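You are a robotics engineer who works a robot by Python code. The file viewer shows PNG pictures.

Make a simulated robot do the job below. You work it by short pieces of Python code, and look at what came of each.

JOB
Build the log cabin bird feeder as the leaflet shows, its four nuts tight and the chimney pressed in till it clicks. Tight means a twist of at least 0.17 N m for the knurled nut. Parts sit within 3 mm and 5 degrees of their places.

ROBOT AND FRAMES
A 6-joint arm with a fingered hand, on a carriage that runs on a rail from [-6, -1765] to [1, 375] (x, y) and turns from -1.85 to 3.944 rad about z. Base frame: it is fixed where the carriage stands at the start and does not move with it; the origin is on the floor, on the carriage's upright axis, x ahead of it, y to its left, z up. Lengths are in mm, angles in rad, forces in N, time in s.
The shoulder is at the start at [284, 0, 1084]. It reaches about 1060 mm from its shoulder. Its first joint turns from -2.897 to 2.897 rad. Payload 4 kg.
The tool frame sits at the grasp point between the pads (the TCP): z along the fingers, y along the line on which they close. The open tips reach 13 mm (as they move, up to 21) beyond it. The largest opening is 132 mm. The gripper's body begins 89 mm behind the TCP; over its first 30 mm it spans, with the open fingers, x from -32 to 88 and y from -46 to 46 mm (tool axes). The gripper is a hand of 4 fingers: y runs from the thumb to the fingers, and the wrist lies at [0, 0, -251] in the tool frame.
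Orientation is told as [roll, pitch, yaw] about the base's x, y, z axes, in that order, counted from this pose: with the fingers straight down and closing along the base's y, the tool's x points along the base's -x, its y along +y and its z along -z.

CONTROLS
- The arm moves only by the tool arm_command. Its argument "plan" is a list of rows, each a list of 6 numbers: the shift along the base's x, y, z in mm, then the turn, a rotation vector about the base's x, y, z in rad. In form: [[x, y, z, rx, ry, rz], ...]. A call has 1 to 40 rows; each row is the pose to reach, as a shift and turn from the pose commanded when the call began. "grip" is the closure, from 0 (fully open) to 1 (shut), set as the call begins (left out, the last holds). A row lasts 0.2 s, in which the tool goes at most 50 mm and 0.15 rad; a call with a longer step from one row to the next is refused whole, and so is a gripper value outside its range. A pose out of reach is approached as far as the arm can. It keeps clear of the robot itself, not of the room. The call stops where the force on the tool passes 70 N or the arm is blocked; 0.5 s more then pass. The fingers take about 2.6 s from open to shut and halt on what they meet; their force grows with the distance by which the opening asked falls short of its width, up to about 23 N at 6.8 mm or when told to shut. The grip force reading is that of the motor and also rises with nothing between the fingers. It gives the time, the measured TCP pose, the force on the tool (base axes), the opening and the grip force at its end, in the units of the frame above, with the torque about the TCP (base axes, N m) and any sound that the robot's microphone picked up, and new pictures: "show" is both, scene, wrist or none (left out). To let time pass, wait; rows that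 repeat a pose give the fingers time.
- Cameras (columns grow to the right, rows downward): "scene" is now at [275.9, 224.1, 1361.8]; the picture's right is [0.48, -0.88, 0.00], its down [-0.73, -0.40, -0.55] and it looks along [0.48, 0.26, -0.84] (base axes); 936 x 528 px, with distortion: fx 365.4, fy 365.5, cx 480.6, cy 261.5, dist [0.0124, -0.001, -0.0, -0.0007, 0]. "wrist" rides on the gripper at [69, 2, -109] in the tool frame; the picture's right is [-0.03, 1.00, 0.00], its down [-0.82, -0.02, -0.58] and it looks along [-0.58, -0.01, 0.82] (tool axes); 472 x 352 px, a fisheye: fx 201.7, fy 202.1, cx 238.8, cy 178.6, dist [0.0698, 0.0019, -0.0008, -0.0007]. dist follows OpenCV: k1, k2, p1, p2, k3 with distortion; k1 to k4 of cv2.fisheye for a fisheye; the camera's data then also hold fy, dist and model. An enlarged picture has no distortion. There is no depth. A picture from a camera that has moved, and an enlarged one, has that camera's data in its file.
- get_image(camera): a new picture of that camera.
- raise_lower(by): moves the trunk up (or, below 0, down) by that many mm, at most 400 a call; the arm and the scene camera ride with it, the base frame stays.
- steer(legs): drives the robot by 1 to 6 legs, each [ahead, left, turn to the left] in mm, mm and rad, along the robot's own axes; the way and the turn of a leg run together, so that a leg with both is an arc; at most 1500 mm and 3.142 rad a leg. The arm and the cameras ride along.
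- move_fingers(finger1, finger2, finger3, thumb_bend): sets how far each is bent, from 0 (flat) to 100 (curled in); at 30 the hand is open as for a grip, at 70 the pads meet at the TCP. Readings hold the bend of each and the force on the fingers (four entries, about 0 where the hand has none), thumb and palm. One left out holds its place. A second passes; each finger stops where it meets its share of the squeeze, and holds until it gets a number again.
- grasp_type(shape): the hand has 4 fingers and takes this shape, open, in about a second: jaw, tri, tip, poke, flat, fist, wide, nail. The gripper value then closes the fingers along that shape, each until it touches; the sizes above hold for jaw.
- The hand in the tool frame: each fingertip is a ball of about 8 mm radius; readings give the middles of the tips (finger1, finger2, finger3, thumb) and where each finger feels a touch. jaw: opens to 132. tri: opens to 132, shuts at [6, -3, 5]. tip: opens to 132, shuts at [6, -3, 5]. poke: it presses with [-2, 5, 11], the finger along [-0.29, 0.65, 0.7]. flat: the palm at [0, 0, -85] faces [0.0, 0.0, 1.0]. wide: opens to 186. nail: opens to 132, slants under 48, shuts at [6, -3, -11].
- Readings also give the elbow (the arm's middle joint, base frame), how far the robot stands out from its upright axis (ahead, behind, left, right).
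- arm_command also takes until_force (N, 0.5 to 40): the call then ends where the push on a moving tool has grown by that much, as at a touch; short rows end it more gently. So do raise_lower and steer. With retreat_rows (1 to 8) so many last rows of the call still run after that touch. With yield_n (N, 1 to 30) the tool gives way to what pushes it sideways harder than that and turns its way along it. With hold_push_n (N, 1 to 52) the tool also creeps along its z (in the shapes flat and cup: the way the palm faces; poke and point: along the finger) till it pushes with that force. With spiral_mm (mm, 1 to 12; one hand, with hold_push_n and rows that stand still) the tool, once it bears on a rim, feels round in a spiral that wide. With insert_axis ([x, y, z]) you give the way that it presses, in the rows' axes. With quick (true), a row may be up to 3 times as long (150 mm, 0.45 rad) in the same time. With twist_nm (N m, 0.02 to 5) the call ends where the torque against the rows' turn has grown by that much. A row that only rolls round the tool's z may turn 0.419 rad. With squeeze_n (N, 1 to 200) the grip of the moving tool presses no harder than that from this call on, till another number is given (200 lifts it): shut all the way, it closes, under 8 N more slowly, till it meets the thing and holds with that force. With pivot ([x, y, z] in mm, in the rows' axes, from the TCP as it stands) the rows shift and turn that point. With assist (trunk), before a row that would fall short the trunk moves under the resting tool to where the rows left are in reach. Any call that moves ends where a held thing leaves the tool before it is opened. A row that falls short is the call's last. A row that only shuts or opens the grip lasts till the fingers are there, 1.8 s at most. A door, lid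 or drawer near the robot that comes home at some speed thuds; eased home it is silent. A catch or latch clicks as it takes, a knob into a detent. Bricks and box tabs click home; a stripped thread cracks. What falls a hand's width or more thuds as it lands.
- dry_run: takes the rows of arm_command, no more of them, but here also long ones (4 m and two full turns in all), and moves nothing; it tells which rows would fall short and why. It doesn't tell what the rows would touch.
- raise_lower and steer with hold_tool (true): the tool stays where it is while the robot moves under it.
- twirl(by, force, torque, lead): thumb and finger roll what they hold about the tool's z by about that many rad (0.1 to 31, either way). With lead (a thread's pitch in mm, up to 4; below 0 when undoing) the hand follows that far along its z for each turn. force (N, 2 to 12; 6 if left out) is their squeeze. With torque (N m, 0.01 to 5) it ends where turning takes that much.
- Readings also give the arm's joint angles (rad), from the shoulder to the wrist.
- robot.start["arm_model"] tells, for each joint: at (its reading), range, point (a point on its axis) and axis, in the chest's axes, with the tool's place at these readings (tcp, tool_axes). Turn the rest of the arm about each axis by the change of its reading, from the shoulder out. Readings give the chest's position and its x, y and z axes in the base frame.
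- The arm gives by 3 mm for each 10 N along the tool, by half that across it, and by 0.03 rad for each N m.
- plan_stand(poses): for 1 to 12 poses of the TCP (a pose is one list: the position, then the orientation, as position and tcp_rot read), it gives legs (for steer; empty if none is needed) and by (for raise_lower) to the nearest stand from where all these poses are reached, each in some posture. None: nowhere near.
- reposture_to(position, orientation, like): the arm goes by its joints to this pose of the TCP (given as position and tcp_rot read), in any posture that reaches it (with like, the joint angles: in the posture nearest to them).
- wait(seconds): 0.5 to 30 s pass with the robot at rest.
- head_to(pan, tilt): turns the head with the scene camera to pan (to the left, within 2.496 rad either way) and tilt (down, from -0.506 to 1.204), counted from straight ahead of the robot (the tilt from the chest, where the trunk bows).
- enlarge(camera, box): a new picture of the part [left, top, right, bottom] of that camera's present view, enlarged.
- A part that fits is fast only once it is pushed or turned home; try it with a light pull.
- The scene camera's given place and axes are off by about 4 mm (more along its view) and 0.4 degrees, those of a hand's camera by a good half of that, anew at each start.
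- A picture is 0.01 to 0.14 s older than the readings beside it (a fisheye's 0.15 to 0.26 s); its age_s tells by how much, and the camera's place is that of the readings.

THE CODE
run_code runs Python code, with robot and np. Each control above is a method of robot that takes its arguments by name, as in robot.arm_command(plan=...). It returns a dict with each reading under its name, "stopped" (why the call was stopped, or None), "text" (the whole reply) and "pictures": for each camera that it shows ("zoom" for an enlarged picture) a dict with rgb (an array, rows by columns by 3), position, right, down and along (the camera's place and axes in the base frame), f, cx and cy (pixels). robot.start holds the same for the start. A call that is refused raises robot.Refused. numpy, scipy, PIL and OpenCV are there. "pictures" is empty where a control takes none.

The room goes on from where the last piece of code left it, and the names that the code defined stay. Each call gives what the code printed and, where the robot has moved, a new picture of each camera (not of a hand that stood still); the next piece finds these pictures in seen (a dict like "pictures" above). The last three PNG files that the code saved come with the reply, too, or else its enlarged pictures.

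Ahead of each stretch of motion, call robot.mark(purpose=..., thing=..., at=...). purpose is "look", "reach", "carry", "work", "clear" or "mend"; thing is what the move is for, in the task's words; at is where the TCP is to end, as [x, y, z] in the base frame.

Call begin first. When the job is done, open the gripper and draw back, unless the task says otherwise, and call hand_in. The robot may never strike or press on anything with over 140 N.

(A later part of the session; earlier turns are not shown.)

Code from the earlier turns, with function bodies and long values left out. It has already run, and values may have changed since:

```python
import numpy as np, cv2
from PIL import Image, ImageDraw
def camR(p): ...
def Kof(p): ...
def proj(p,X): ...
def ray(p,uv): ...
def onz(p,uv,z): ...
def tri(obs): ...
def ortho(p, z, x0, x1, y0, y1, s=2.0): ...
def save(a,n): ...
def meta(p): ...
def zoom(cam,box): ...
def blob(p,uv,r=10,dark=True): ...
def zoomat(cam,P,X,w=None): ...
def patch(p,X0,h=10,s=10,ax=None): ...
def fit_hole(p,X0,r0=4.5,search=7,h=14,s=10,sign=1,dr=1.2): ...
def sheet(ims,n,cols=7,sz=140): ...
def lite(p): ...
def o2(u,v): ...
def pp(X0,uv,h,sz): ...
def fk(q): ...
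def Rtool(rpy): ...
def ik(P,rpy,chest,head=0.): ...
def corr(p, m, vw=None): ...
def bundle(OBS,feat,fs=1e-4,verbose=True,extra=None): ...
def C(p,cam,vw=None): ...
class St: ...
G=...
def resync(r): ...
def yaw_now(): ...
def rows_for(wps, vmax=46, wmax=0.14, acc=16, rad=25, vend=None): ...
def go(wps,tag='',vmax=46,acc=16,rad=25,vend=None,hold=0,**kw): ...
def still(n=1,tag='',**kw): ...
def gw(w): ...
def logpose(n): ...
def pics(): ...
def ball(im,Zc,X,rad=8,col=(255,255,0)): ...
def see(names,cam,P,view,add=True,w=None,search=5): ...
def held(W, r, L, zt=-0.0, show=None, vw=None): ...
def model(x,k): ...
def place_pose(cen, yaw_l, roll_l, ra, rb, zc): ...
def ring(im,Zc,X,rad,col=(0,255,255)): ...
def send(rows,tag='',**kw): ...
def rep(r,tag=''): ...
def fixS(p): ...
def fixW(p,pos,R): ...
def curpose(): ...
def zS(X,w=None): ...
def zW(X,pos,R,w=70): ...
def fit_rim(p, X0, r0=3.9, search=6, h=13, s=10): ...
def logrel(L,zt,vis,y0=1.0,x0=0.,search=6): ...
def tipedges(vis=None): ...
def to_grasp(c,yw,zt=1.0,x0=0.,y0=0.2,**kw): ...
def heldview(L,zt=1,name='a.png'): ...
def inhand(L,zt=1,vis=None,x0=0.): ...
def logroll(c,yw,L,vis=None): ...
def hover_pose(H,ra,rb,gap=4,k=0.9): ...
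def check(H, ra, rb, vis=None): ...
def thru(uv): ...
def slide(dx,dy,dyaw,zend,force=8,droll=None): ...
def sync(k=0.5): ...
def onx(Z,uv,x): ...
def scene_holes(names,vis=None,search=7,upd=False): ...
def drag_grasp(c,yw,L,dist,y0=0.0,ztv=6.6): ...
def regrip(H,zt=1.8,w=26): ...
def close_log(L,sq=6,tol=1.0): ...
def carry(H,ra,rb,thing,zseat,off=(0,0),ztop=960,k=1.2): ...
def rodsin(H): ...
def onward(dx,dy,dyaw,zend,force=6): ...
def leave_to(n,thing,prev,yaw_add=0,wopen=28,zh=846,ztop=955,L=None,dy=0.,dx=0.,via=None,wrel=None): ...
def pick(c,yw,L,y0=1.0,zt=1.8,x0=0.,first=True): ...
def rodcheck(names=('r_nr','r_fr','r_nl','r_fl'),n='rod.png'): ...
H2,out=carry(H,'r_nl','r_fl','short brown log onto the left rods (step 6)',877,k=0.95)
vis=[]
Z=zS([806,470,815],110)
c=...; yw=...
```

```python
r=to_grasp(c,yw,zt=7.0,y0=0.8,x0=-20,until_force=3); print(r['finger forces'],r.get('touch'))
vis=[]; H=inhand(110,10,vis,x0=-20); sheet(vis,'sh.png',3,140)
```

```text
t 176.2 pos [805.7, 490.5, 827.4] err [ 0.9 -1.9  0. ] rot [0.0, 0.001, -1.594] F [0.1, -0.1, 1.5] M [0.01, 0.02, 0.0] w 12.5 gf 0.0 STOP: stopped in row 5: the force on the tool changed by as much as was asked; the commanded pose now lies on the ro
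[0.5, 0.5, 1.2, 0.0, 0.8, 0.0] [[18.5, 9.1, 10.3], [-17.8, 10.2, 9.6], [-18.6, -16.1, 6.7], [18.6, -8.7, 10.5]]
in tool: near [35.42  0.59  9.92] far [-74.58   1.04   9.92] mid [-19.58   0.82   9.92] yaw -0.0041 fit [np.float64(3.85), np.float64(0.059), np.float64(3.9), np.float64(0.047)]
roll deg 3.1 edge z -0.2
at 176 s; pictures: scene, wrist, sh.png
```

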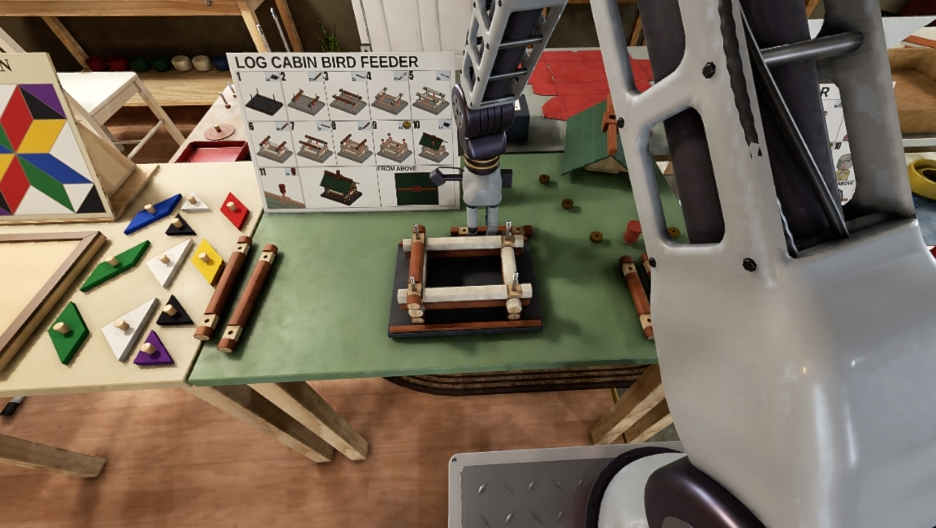

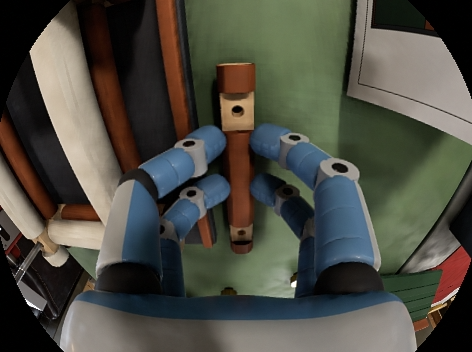

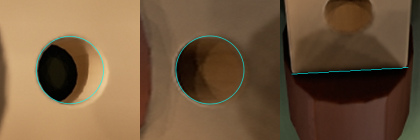

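```python
robot.mark(purpose='work',thing='second short brown log: slide it clear of the plate to grip it',at=[825,492,827])
cmd0=G.cmd.copy(); Rk=G.R
r=send([[x,0,0,0,0,0] for x in (1.5,4.5,8.5,12.5,16,18.7,20)],'drag',hold_push_n=2.5); print(r['finger forces'],r.get('touch'))
G.cmd=np.r_[cmd0[:2]+[20,0],G.cmd[2]]; G.R=Rk
vis=[]; H=inhand(110,9,vis,x0=-20); sheet(vis,'sh.png',3,140)
```

```text
drag t 178.1 pos [824.7, 491.6, 827.2] err [0. 0. 0.] rot [0.0, 0.003, -1.594] F [-1.4, 0.0, 3.0] M [0.0, 0.04, -0.02] w 12.7 gf 0.1 
[0.4, 0.5, 0.9, 0.0, 2.0, 0.0] [[18.2, 8.8, 9.6], [-18.4, 8.6, 10.0], [-18.7, -10.7, 10.3], [17.2, -10.0, 10.3]]
in tool: near [35.32  0.41  9.73] far [-74.68   0.48   9.73] mid [-19.68   0.45   9.73] yaw -0.0006 fit [np.float64(3.85), np.float64(0.048), np.float64(3.9), np.float64(0.044)]
roll deg 2.6 edge z -0.15
at 178 s; pictures: scene, wrist, sh.png
```

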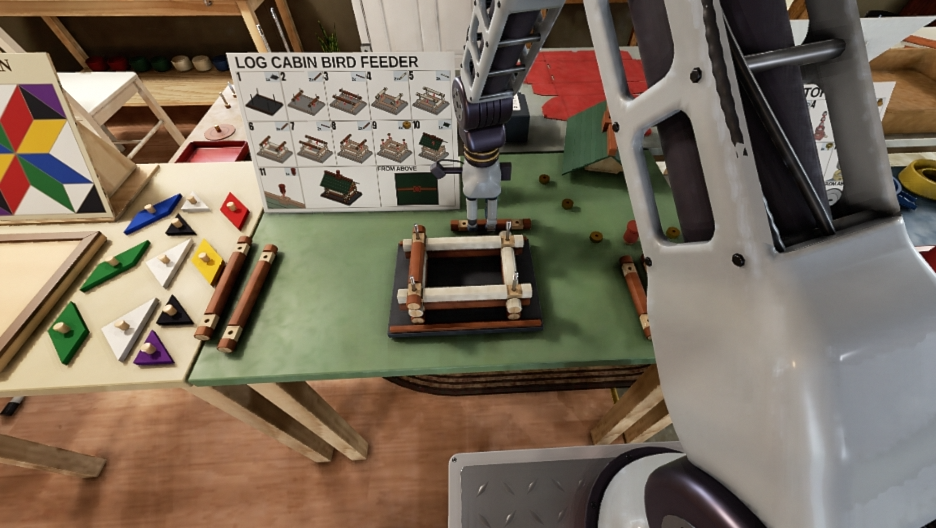

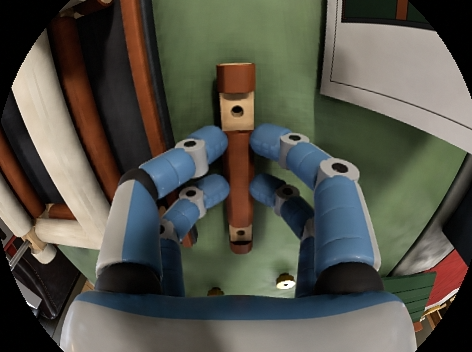

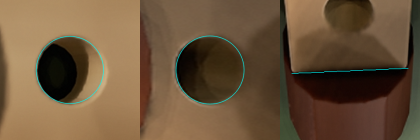

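```python
robot.mark(purpose='reach',thing='second short brown log (step 6)',at=[825,474,818.5])
pos,R=curpose(); d=R@[-18.0,-0.7,0]
r=send([[0,0,0.3,0,0,0],[d[0]*.1,d[1]*.1,0.5,0,0,0],[d[0]*.45,d[1]*.45,-0.5,0,0,0],[d[0]*.85,d[1]*.85,-3,0,0,0],[d[0],d[1],-6,0,0,0],[d[0],d[1],-7.6,0,0,0]],'down',grip=gw(29),until_force=4)
H=pick(None,None,110,x0=-2,first=False)
if H is not None and abs(H['roll'])<0.21 and G.last['grip_width']>17:
    H2,out=carry(H,'r_nr','r_fr','second short brown log onto the right rods (step 6)',877,k=1.0)
```

```text
down t 180.6 pos [824.3, 473.2, 817.9] err [ 0.7 -1.2 -1.7] rot [0.0, 0.003, -1.594] F [-1.1, -0.3, 0.2] M [0.02, 0.0, 0.01] w 31.3 gf 0.1 
in tool: near [53.89  0.86  1.23] far [-56.11   1.28   1.23] mid [-1.11  1.07  1.23] yaw -0.0038 fit [np.float64(3.84), np.float64(0.041), np.float64(3.88), np.float64(0.016)]
close t 181.7 pos [824.2, 473.3, 818.0] err [ 0.6 -1.1 -1.6] rot [0.0, 0.003, -1.594] F [0.19, -0.21, 0.27] M [-0.01, 0.0, 0.01] w 20.1 gf 6.2 
[4.0, 4.8, 5.0, 0.1, 4.0, 0.0] [[17.9, 12.1, 5.3], [-18.1, 11.5, 5.4], [-17.7, -10.9, 5.2], [17.5, -11.1, 5.2]]
in tool: near [53.52  0.38  0.7 ] far [-56.48   0.78   0.7 ] mid [-1.48  0.58  0.7 ] yaw -0.0037 fit [np.float64(3.84), np.float64(0.042), np.float64(3.87), np.float64(0.044)]
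roll deg -1.7 edge z -0.2
 t 185.9 pos [676.2, 448.7, 926.5] err [-0.1 -0.5 -1.6] rot [-0.033, 0.001, -0.008] F [-0.3, 0.0, -0.6] M [0.01, -0.03, -0.03] w 20.1 gf 6.1 
in tool: near [53.56 -0.13 -0.18] far [-56.43   0.7   -0.18] mid [-1.43  0.29 -0.18] yaw -0.0075 fit [np.float64(3.75), np.float64(0.049), np.float64(3.95), np.float64(0.104)]
roll deg -1.7 edge z 0.05
A by reading: need [0.15 0.85]  by scene: need [0.32 1.7 ] r 3.81 e 0.035 True
B by reading: need [0.16 0.64]  by scene: need [0.35 1.42] r 3.88 e 0.052 True
at 186 s; pictures: scene, wrist, sh.png, chk.png
```

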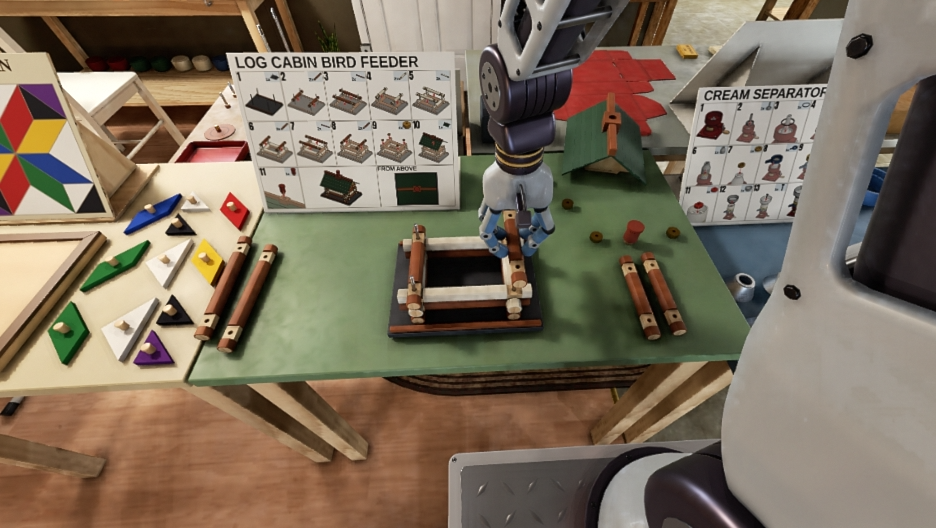

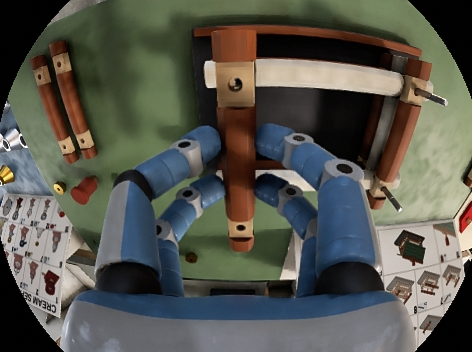

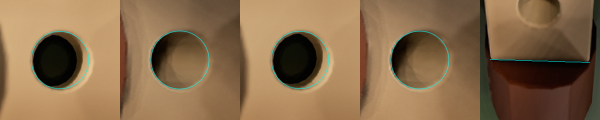

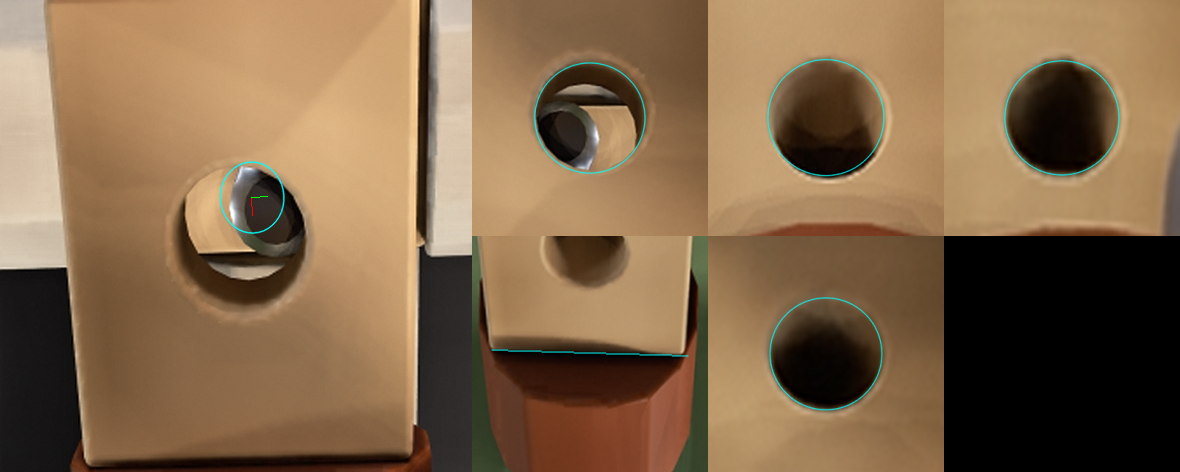

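```python
r=slide(0.4,1.25,-0.002,873,force=6); rodsin(H2)
```

```text
slide t 188.0 pos [677.8, 449.6, 906.2] err [ 1.1 -0.8  0. ] rot [-0.033, 0.001, -0.008] F [-0.6, -0.6, 0.1] M [0.0, 0.01, 0.02] w 20.4 gf 6.3 STOP: stopped in row 8: the force on the tool changed by as much as was asked; the commanded pose now lies on the ro
at 188 s; pictures: scene, wrist, a.png
```

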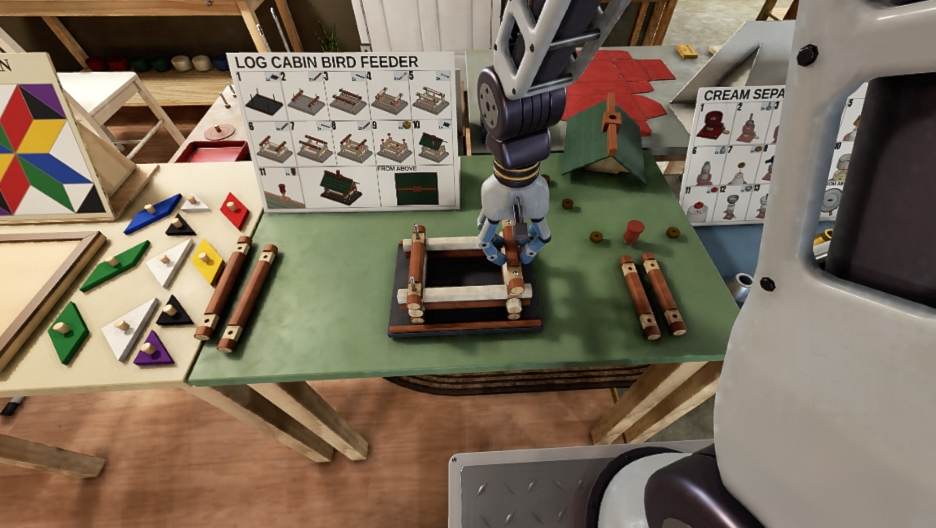

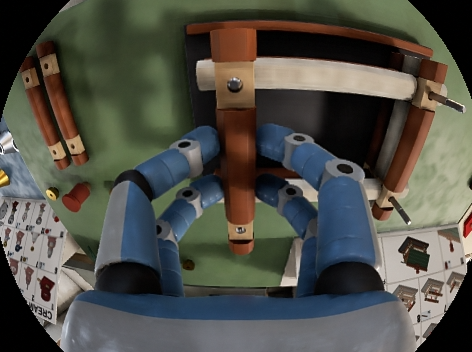

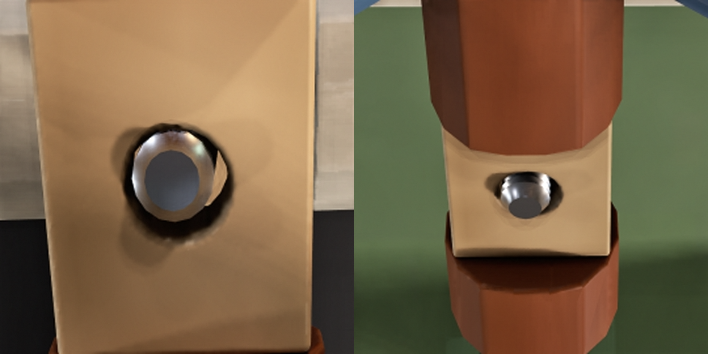

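```python
print(G.last['fingertips'],G.last.get('touch'),G.last['finger forces'])
vis=[]; rl=logroll(H2['c'],H2['yw'],110,vis); sheet(vis,'sh.png',1,200)
Z=zS([677,449,905],110); save(Z['rgb'],'b.png')
```

```text
[[18.2, 17.2, 3.4], [-18.0, 17.3, 4.1], [-17.9, -17.6, 5.8], [18.0, -16.7, 4.6]] [[19.2, 11.3, 4.9], [-18.0, 11.4, 4.9], [-17.9, -11.2, 5.5], [17.8, -11.7, 5.5]] [4.8, 5.6, 5.6, 0.0, 4.7, 0.0]
roll deg -0.9 edge z -2.6
at 188 s; pictures: sh.png, b.png
```

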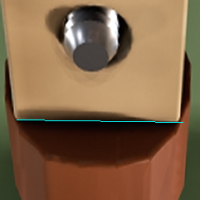

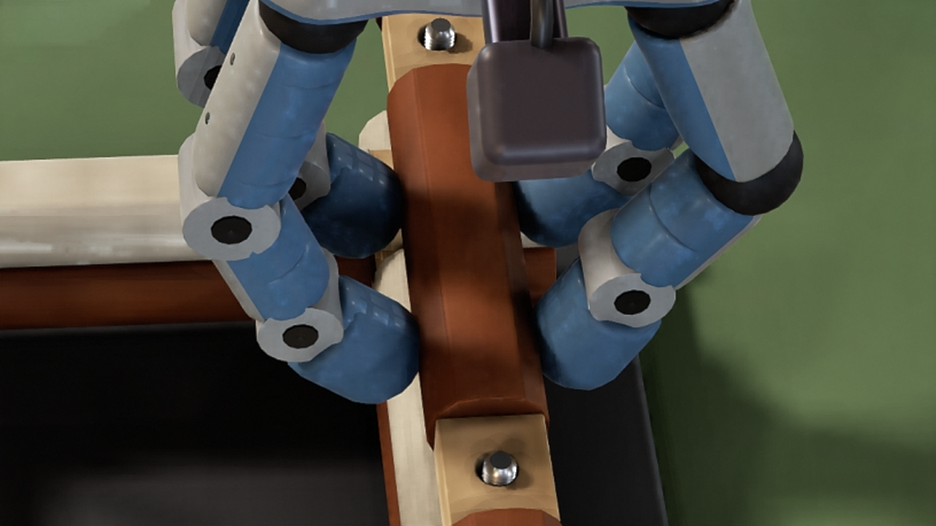

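```python
r=onward(-0.9,-0.35,0,870); rodsin(H2)
```

```text
on t 190.6 pos [676.7, 448.8, 873.6] err [ 0.9 -1.3  0. ] rot [-0.033, -0.001, -0.008] F [-0.4, -0.4, 1.1] M [0.0, -0.03, -0.02] w 21.3 gf 6.0 STOP: stopped in row 9: the force on the tool changed by as much as was asked; the commanded pose now lies on the ro
at 191 s; pictures: scene, wrist, a.png
```

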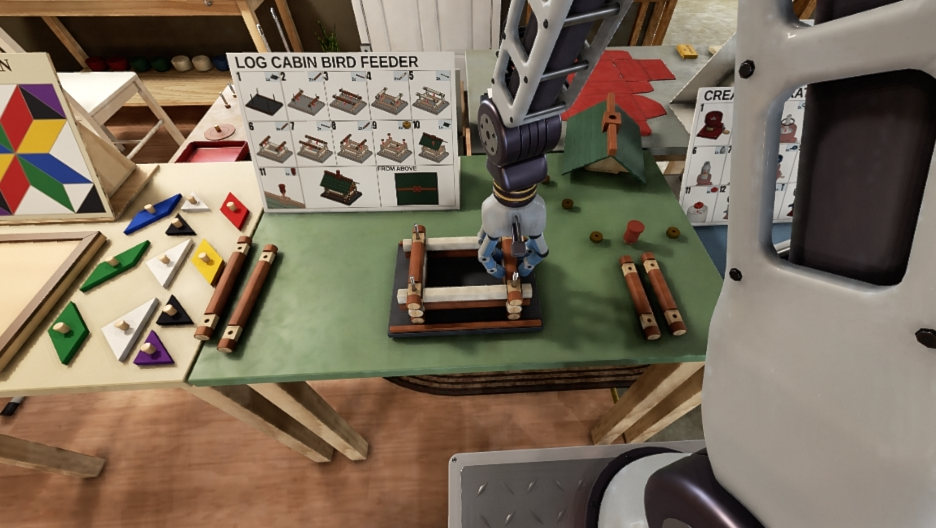

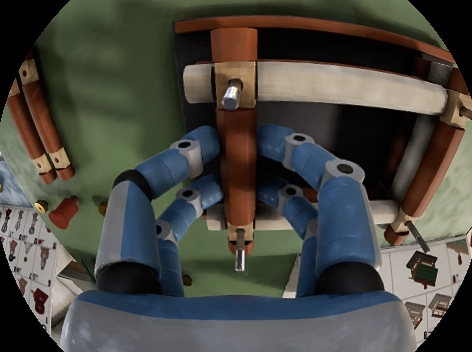

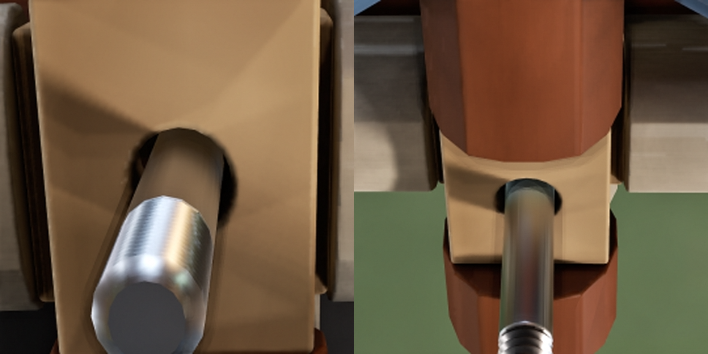

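```python
Z=zS([700,990,810],170); o=ortho(Z,812,560,860,880,1100,s=2); im=Image.fromarray(o); d=ImageDraw.Draw(im)
for y in range(900,1100,20): d.line([((1100-y)*2,0),((1100-y)*2,8)],fill='blue'); d.text(((1100-y)*2-8,10),str(y),fill='blue')
for x in range(580,860,20): d.text((2,(860-x)*2-5),str(x),fill='blue')
im.save('o.png')
sync(0.4)
c,yw=leave_to('L3','long brown log (step 7)','short brown log on the right rods',wopen=28,wrel=32,dy=-1.0)
H=pick(c,yw,160,zt=1.4)
if H is not None and abs(H['roll'])<0.21 and G.last['grip_width']>17:
    H2,out=carry(H,'r_fl','r_fr','long brown log onto the far rods (step 7)',889,k=1.1,off=(0.6,-0.5))
```

```text
open t 191.9 pos [676.6, 448.8, 873.4] err [ 0.4 -0.8 -0.2] rot [-0.033, 0.001, -0.008] F [0.05, 0.1, 0.5] M [0.01, 0.01, -0.03] w 31.5 gf 0.1 
 t 195.8 pos [676.7, 909.5, 844.5] err [ 2.1 -0.9 -1.5] rot [-0.004, 0.004, -0.035] F [-0.5, 0.0, 0.1] M [0.01, 0.01, 0.01] w 29.1 gf 0.1 
in tool: near [78.4   2.34 28.89] far [-81.59   1.01  28.89] mid [-1.59  1.67 28.89] yaw 0.0084 fit [np.float64(3.78), np.float64(0.062), np.float64(3.91), np.float64(0.093)]
true-cmd [-1.53 -0.51 -0.33]
 t 197.3 pos [675.9, 910.6, 818.9] err [ 0.6 -0.1  0.6] rot [0.003, 0.003, -0.045] F [0.5, 0.2, -0.6] M [-0.02, 0.02, 0.0] w 29.1 gf 0.0 
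in tool: near [80.13  0.61  2.46] far [-79.87   0.77   2.46] mid [0.13 0.69 2.46] yaw -0.001 fit [np.float64(3.76), np.float64(0.056), np.float64(3.88), np.float64(0.101)]
close t 198.5 pos [675.9, 910.7, 818.7] err [ 0.6 -0.   0.4] rot [0.003, 0.003, -0.045] F [-0.28, 0.01, 0.52] M [-0.01, 0.03, -0.01] w 18.4 gf 6.0 
[5.7, 5.5, 5.5, 0.2, 5.5, 0.0] [[18.4, 11.7, 6.0], [-19.0, 11.2, 6.3], [-17.5, -11.6, 6.2], [17.8, -10.6, 5.9]]
in tool: near [80.1   1.18  1.39] far [-79.9    0.48   1.39] mid [0.1  0.83 1.39] yaw 0.0044 fit [np.float64(3.8), np.float64(0.05), np.float64(3.91), np.float64(0.101)]
roll deg 0.0 edge z -0.2
 t 202.6 pos [733.7, 528.0, 930.1] err [ 1.  -1.   1.4] rot [-0.002, 0.001, -1.567] F [-0.1, 0.2, -0.3] M [-0.01, -0.03, 0.03] w 18.6 gf 6.4 
in tool: near [80.47  0.83  2.05] far [-79.53   0.58   2.05] mid [0.47 0.71 2.05] yaw 0.0016 fit [np.float64(3.88), np.float64(0.058), np.float64(3.84), np.float64(0.078)]
roll deg 1.1 edge z -0.1
A by reading: need [-0.92  1.09]  by scene: need [0.4 0.4] r 3.9 e 0.06 True
B by reading: need [-1.62  1.09]  by scene: need [0.27 0.4 ] r 3.82 e 0.033 True
at 203 s; pictures: scene, wrist, o.png, sh.png, chk.png
```

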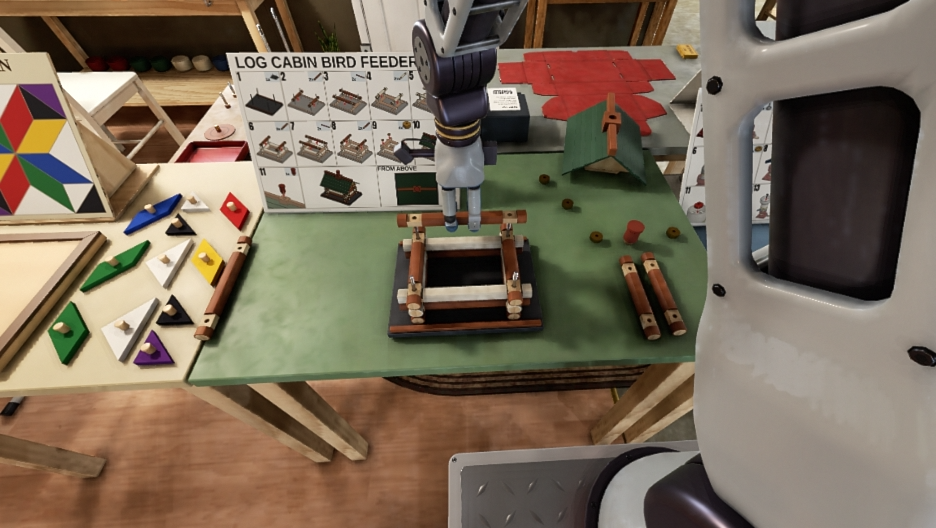

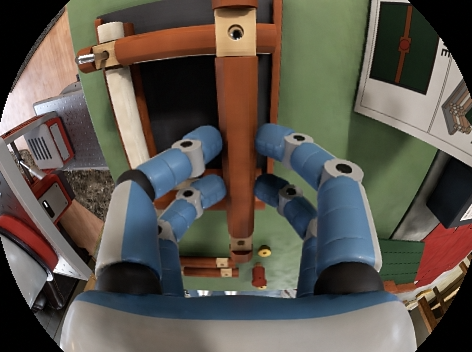

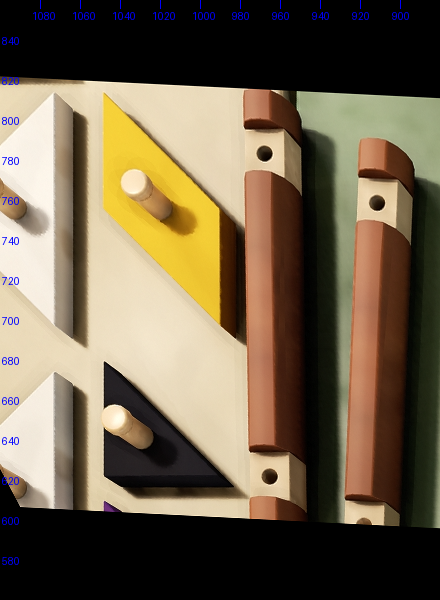

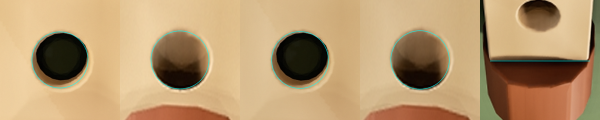

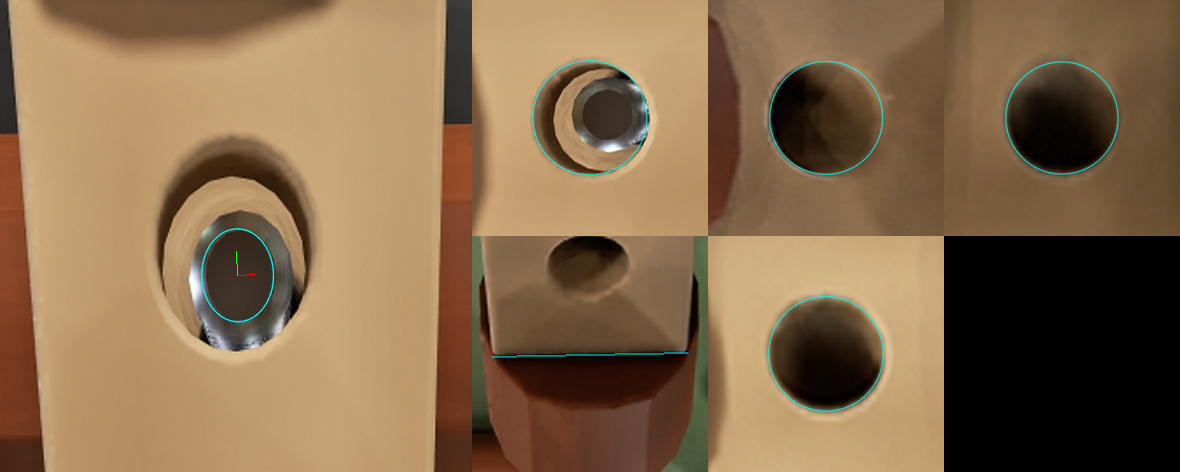

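```python
r=slide(0,0,0,884,force=6); rodsin(H2)
```

```text
slide t 205.6 pos [733.7, 529.1, 888.9] err [1.  0.1 0. ] rot [-0.002, 0.001, -1.567] F [0.3, -0.2, 2.6] M [0.0, -0.01, 0.0] w 18.8 gf 6.0 STOP: stopped in row 11: the force on the tool changed by as much as was asked; the commanded pose now lies on the r
at 206 s; pictures: scene, wrist, a.png
```

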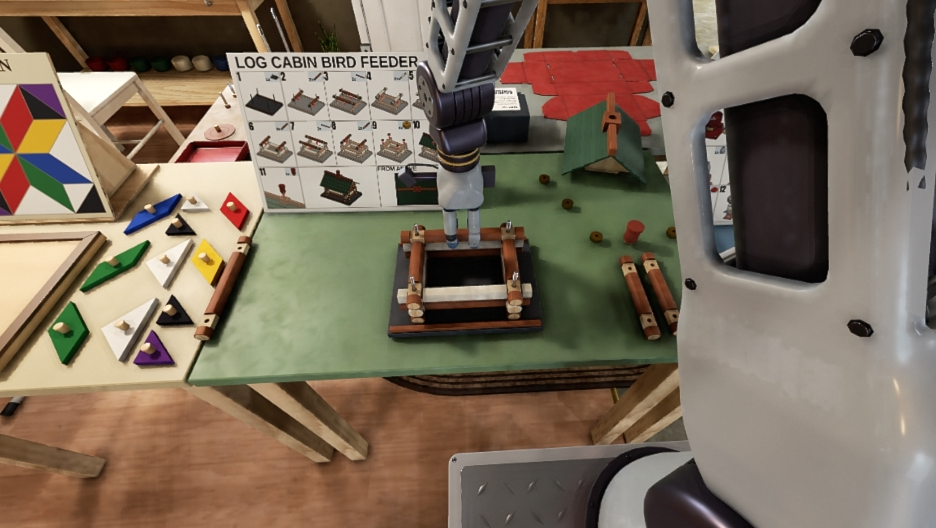

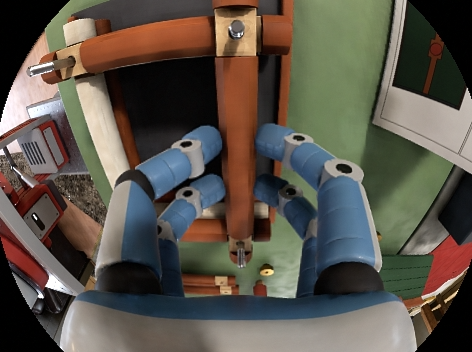

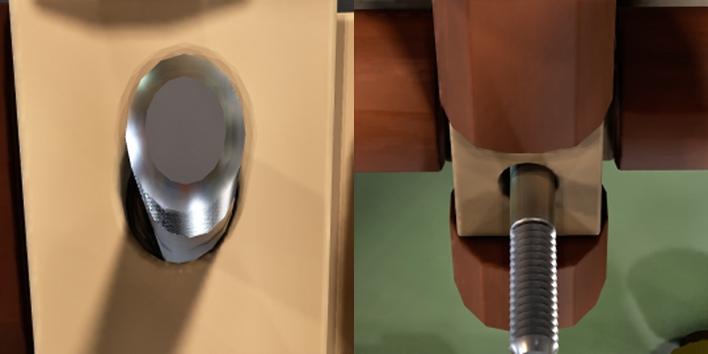

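```python
c,yw=leave_to('L4','last long brown log (step 7)','long brown log on the far rods',wopen=28,dx=-32.5,dy=-1.4,zh=850)
pos,R=curpose(); Z=zW(pos+R@[0,25,38],pos,R,170); o=ortho(Z,812,600,780,930,1060,s=3); 
for xt in (18,-18):
    X=pos+R@[xt,22,0]; cv2.circle(o,(int((1060-X[1])*3),int((780-X[0])*3)),27,(255,0,255),1)
save(o,'o.png')
```

```text
open t 206.9 pos [733.3, 528.3, 889.1] err [ 0.6 -0.7  0.2] rot [-0.002, 0.002, -1.565] F [0.43, -0.14, 0.97] M [-0.02, -0.02, -0.02] w 26.6 gf 0.1 
 t 210.9 pos [667.7, 960.6, 848.7] err [ 1.1 -0.7 -1.3] rot [-0.004, 0.002, 0.014] F [0.4, 0.3, -1.0] M [-0.02, 0.02, 0.0] w 27.6 gf 0.2 
in tool: near [45.37  0.84 33.73] far [-114.63    1.05   33.73] mid [-34.63   0.94  33.73] yaw -0.0013 fit [np.float64(3.85), np.float64(0.106), np.float64(3.93), np.float64(0.074)]
true-cmd [-2.05  0.11  0.57]
at 211 s; pictures: scene, wrist, sh.png, o.png
```

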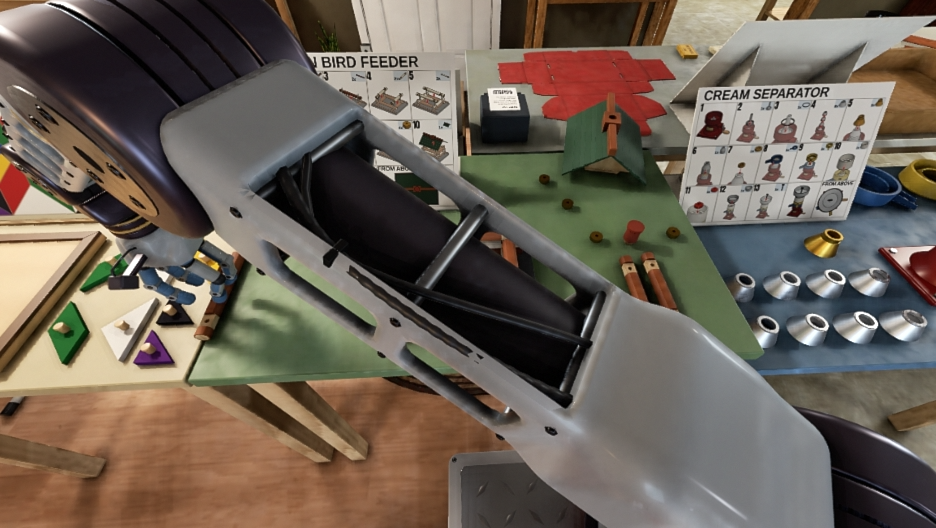

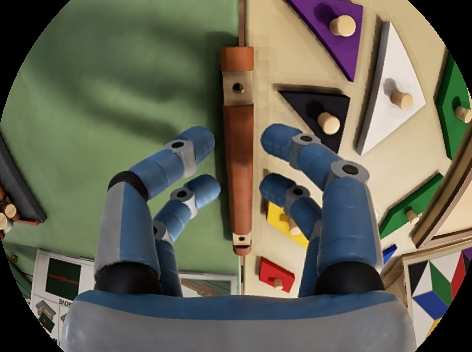

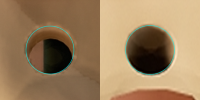

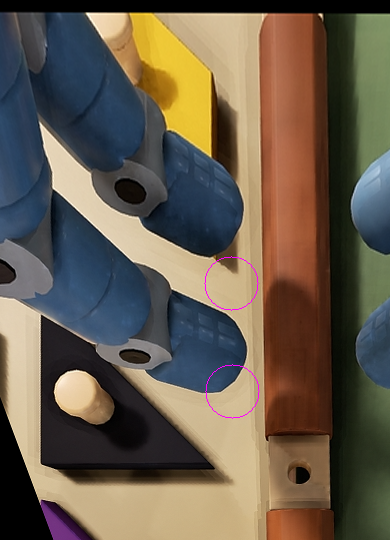

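```python
H=pick(c,yw,160,zt=1.4,x0=-34.3)
if H is not None and abs(H['roll'])<0.21 and G.last['grip_width']>17:
    r=still(1,'firm',grip=1.0,squeeze_n=9) if False else None
    H2,out=carry(H,'r_nl','r_nr','last long brown log onto the near rods (step 7)',889,k=1.1,off=(0.2,-0.5))
```

```text
t 212.8 pos [668.2, 960.2, 818.1] err [ 2.5 -1.1  0.1] rot [-0.001, -0.001, 0.013] F [1.4, 0.8, -0.5] M [-0.03, 0.04, 0.01] w 27.6 gf 0.0 
in tool: near [45.88  0.92  1.09] far [-114.12    1.42    1.09] mid [-34.12   1.17   1.09] yaw -0.0031 fit [np.float64(3.85), np.float64(0.082), np.float64(3.92), np.float64(0.069)]
close t 213.9 pos [668.2, 960.1, 818.0] err [ 2.5 -1.2 -0. ] rot [-0.001, -0.001, 0.013] F [0.04, 0.04, -0.06] M [0.0, 0.0, 0.0] w 17.6 gf 5.8 
[5.6, 5.0, 5.1, 0.0, 5.6, 0.1] [[18.1, 12.3, 4.7], [-18.5, 11.8, 4.5], [-17.7, -10.1, 5.5], [17.3, -11.3, 5.0]]
in tool: near [47.34  0.43 -0.34] far [-112.66    1.2    -0.34] mid [-32.66   0.81  -0.34] yaw -0.0048 fit [np.float64(3.83), np.float64(0.146), np.float64(3.93), np.float64(0.113)]
roll deg -1.7 edge z -0.0
 t 218.1 pos [625.9, 561.5, 925.8] err [ 3.3 -0.5 -1.2] rot [-0.035, 0.002, -1.573] F [-0.4, -0.3, -0.1] M [0.0, 0.03, 0.03] w 17.8 gf 5.6 
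in tool: near [46.85  0.48 -0.7 ] far [-113.14    1.27   -0.7 ] mid [-33.15   0.88  -0.7 ] yaw -0.0049 fit [np.float64(3.75), np.float64(0.086), np.float64(3.85), np.float64(0.064)]
roll deg -1.4 edge z -0.25
A by reading: need [-3.32  1.45]  by scene: need [-0.81  1.52] r 3.91 e 0.045 True
B by reading: need [-4.09  1.46]  by scene: need [-2.11  1.5 ] r 3.82 e 0.072 True
at 218 s; pictures: scene, wrist, sh.png, chk.png
```

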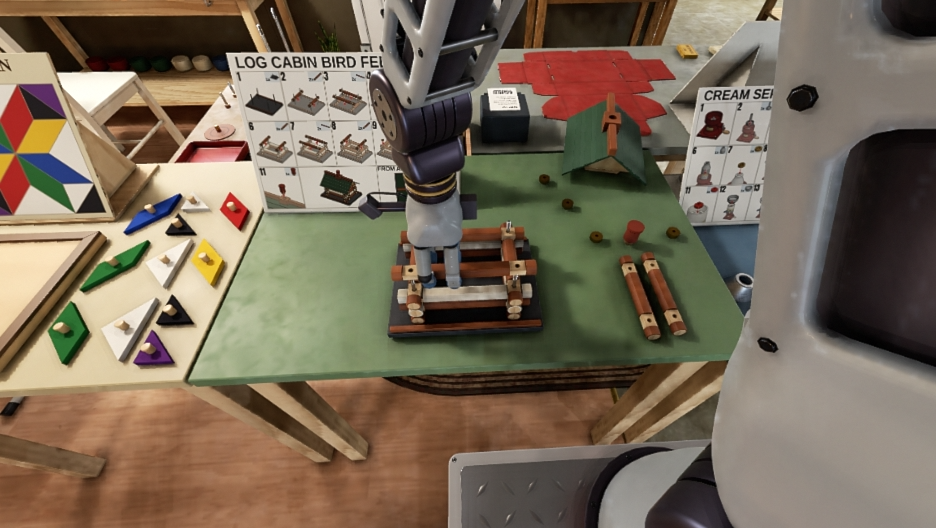

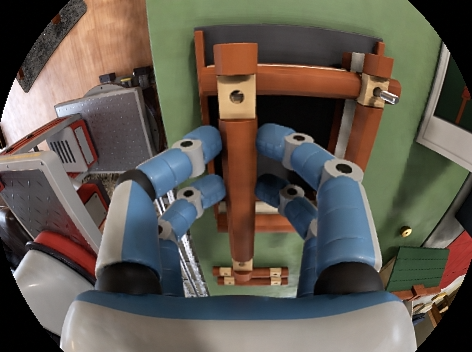

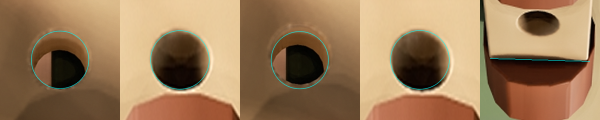

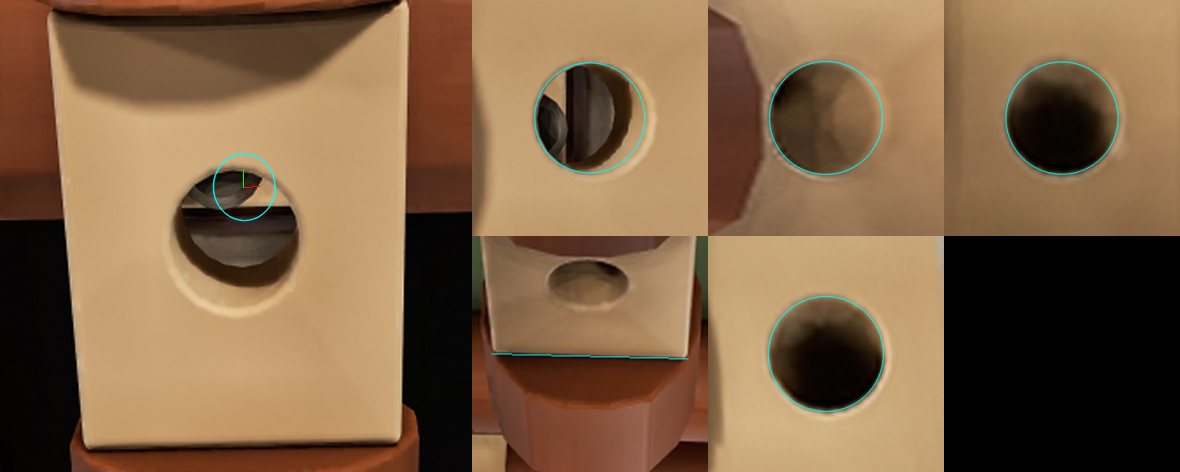

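```python
r=slide(-1.9,1.35,-0.005,883,force=6); rodsin(H2)
```

```text
slide t 220.3 pos [622.8, 564.3, 904.0] err [2.1 1.  0. ] rot [-0.035, 0.001, -1.58] F [1.4, 0.6, -0.6] M [0.02, -0.02, 0.01] w 18.3 gf 5.7 STOP: stopped in row 8: the force on the tool changed by as much as was asked; the commanded pose now lies on the ro
at 220 s; pictures: scene, wrist, a.png
```

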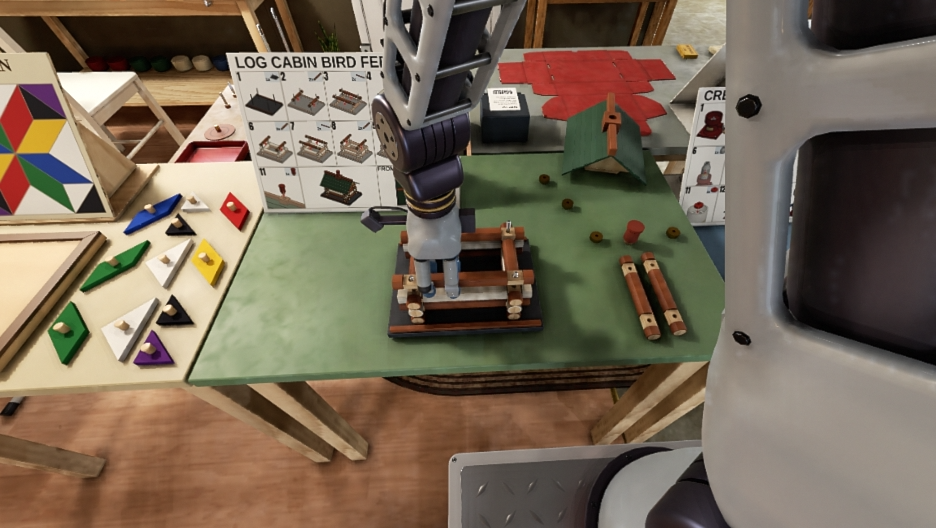

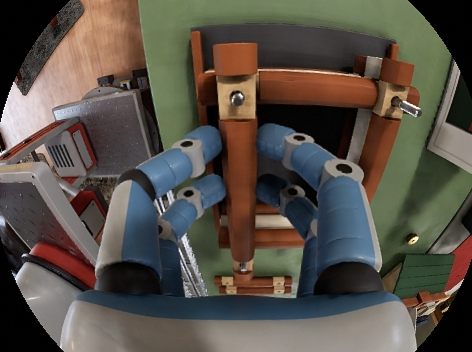

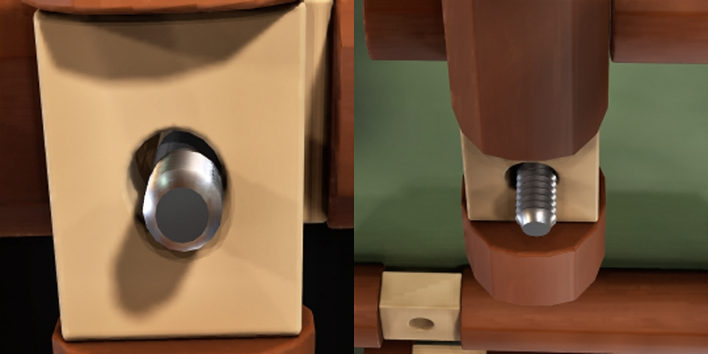

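```python
r=onward(0.9,-0.3,0,882); rodsin(H2)
```

```text
on t 222.4 pos [622.7, 562.7, 886.3] err [ 1.1 -0.3  0. ] rot [-0.035, 0.001, -1.58] F [-0.2, -0.9, 0.9] M [-0.02, 0.03, 0.01] w 18.1 gf 6.4 STOP: stopped in row 6: the force on the tool changed by as much as was asked; the commanded pose now lies on the ro
at 222 s; pictures: scene, wrist, a.png
```

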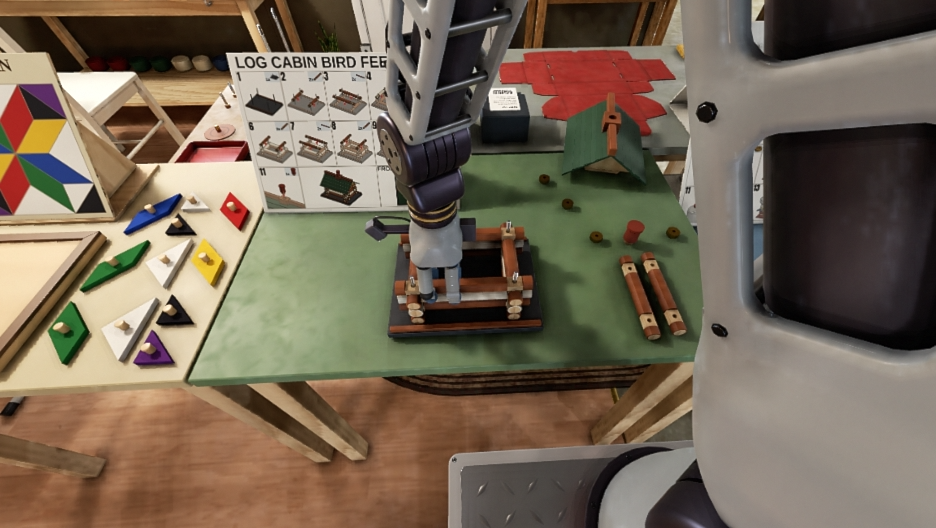

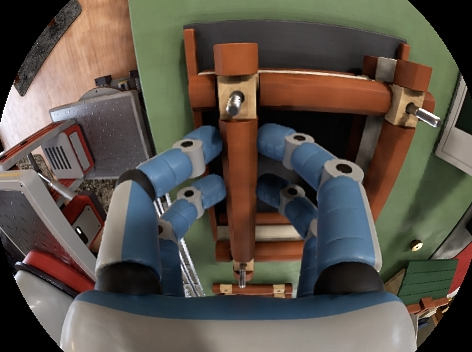

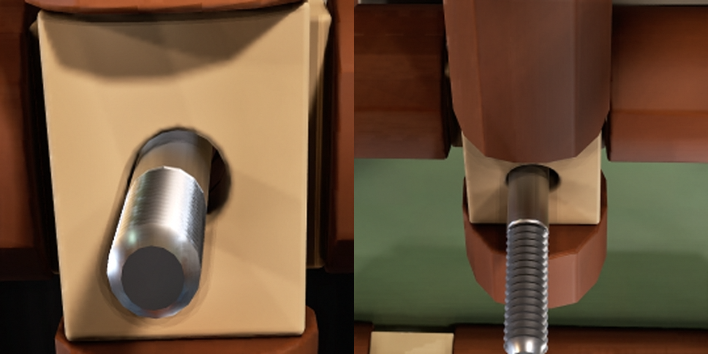

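```python
o=scene_holes(['s3a','s3b','s2a','s2b'],upd=True)
sync(0.5)
c,yw=leave_to('s3','short brown log (step 8)','long brown log on the near rods',wopen=25.5,wrel=30,dy=-0.5)
H=pick(c,yw,110,zt=2.2,y0=0.7)
if H is not None and abs(H['roll'])<0.21 and G.last['grip_width']>17:
    H2,out=carry(H,'r_nl','r_fl','short brown log onto the left rods (step 8)',899,k=1.0,off=(0,0.5))
```

```text
s3a moved [ 0.11 -0.07] 3.84 0.047 True
s3b moved [ 0.23 -1.3 ] 3.83 0.049 True
s2a moved [0.1  0.25] 3.84 0.056 True
s2b moved [0.14 0.23] 3.85 0.052 True
open t 223.9 pos [622.6, 562.7, 885.8] err [ 0.5 -0.2 -0.5] rot [-0.035, 0.001, -1.58] F [-0.11, -0.04, 0.56] M [0.02, 0.02, 0.02] w 29.0 gf 0.1 
 t 227.9 pos [638.4, 220.1, 844.9] err [ 1.6  0.6 -1.1] rot [0.002, 0.0, -0.009] F [-0.4, -0.5, 0.3] M [-0.02, 0.01, 0.01] w 25.2 gf 0.1 
in tool: near [57.33  1.11 30.18] far [-52.67   1.08  30.18] mid [ 2.33  1.1  30.18] yaw 0.0002 fit [np.float64(3.87), np.float64(0.101), np.float64(3.9), np.float64(0.119)]
true-cmd [ 2.32 -0.68  0.93]
 t 229.5 pos [635.1, 219.5, 818.5] err [-0.8  0.  -0.1] rot [0.0, -0.002, -0.009] F [0.0, 0.1, 1.0] M [-0.03, -0.05, -0.01] w 25.2 gf 0.0 
in tool: near [54.52  0.57  1.53] far [-55.48   0.78   1.53] mid [-0.48  0.68  1.53] yaw -0.0019 fit [np.float64(3.75), np.float64(0.047), np.float64(3.93), np.float64(0.117)]
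close t 230.4 pos [635.0, 219.5, 818.2] err [-0.9  0.  -0.4] rot [0.0, -0.002, -0.011] F [-0.21, 0.02, 0.48] M [-0.02, 0.01, 0.01] w 19.9 gf 6.0 
[4.7, 5.3, 5.3, 0.1, 4.8, 0.0] [[17.5, 11.5, 4.9], [-18.0, 10.6, 4.3], [-17.8, -11.2, 4.9], [18.4, -10.5, 5.2]]
in tool: near [53.78  1.12  0.6 ] far [-56.22   0.75   0.6 ] mid [-1.22  0.93  0.6 ] yaw 0.0033 fit [np.float64(3.8), np.float64(0.067), np.float64(3.88), np.float64(0.076)]
roll deg 0.0 edge z -0.2
 t 234.3 pos [676.7, 610.4, 925.9] err [-0.2  1.1 -2. ] rot [-0.002, 0.0, 0.006] F [0.5, 1.3, 0.2] M [0.01, 0.0, 0.03] w 19.1 gf 5.7 
in tool: near [53.91  1.05  0.37] far [-56.09   0.37   0.37] mid [-1.09  0.71  0.37] yaw 0.0061 fit [np.float64(3.8), np.float64(0.097), np.float64(3.9), np.float64(0.1)]
roll deg 0.6 edge z -0.05
A by reading: need [ 0.33 -1.2 ]  by scene: need [ 0.68 -2.03] r 3.82 e 0.073 True
B by reading: need [ 0.35 -1.44]  by scene: need [ 0.78 -2.1 ] r 3.94 e 0.038 True
at 234 s; pictures: scene, wrist, sh.png, chk.png
```

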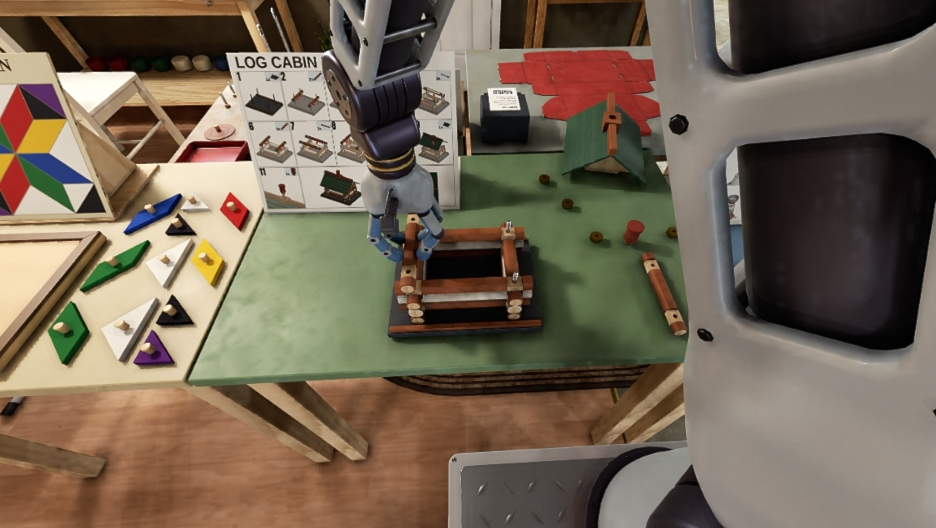

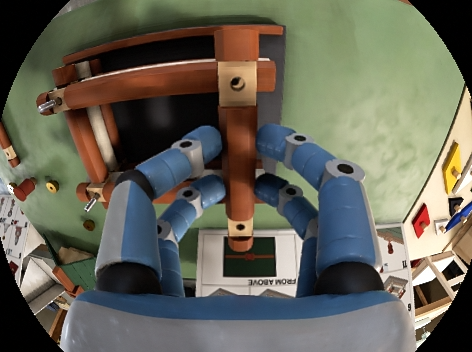

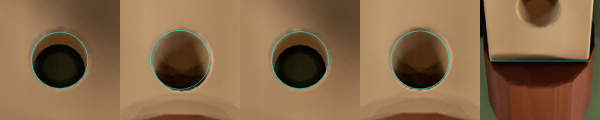

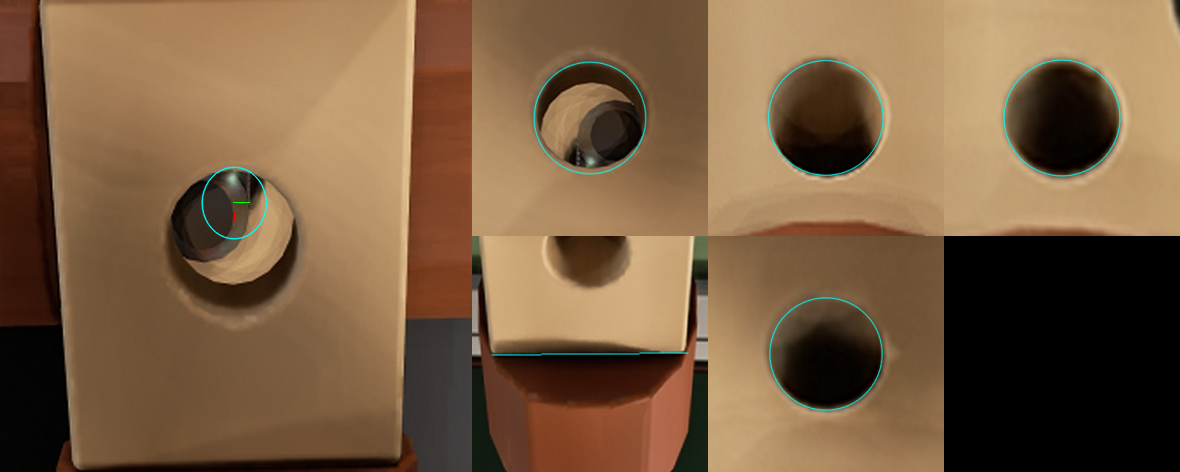

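```python
r=slide(0.5,-1.95,0,894,force=6); rodsin(H2)
```

```text
slide t 236.7 pos [677.3, 608.1, 899.7] err [-0.1  0.8  0. ] rot [-0.002, -0.001, 0.006] F [-0.1, -0.1, 1.3] M [0.02, 0.02, 0.02] w 19.5 gf 5.9 STOP: stopped in row 8: the force on the tool changed by as much as was asked; the commanded pose now lies on the ro
at 237 s; pictures: scene, wrist, a.png
```

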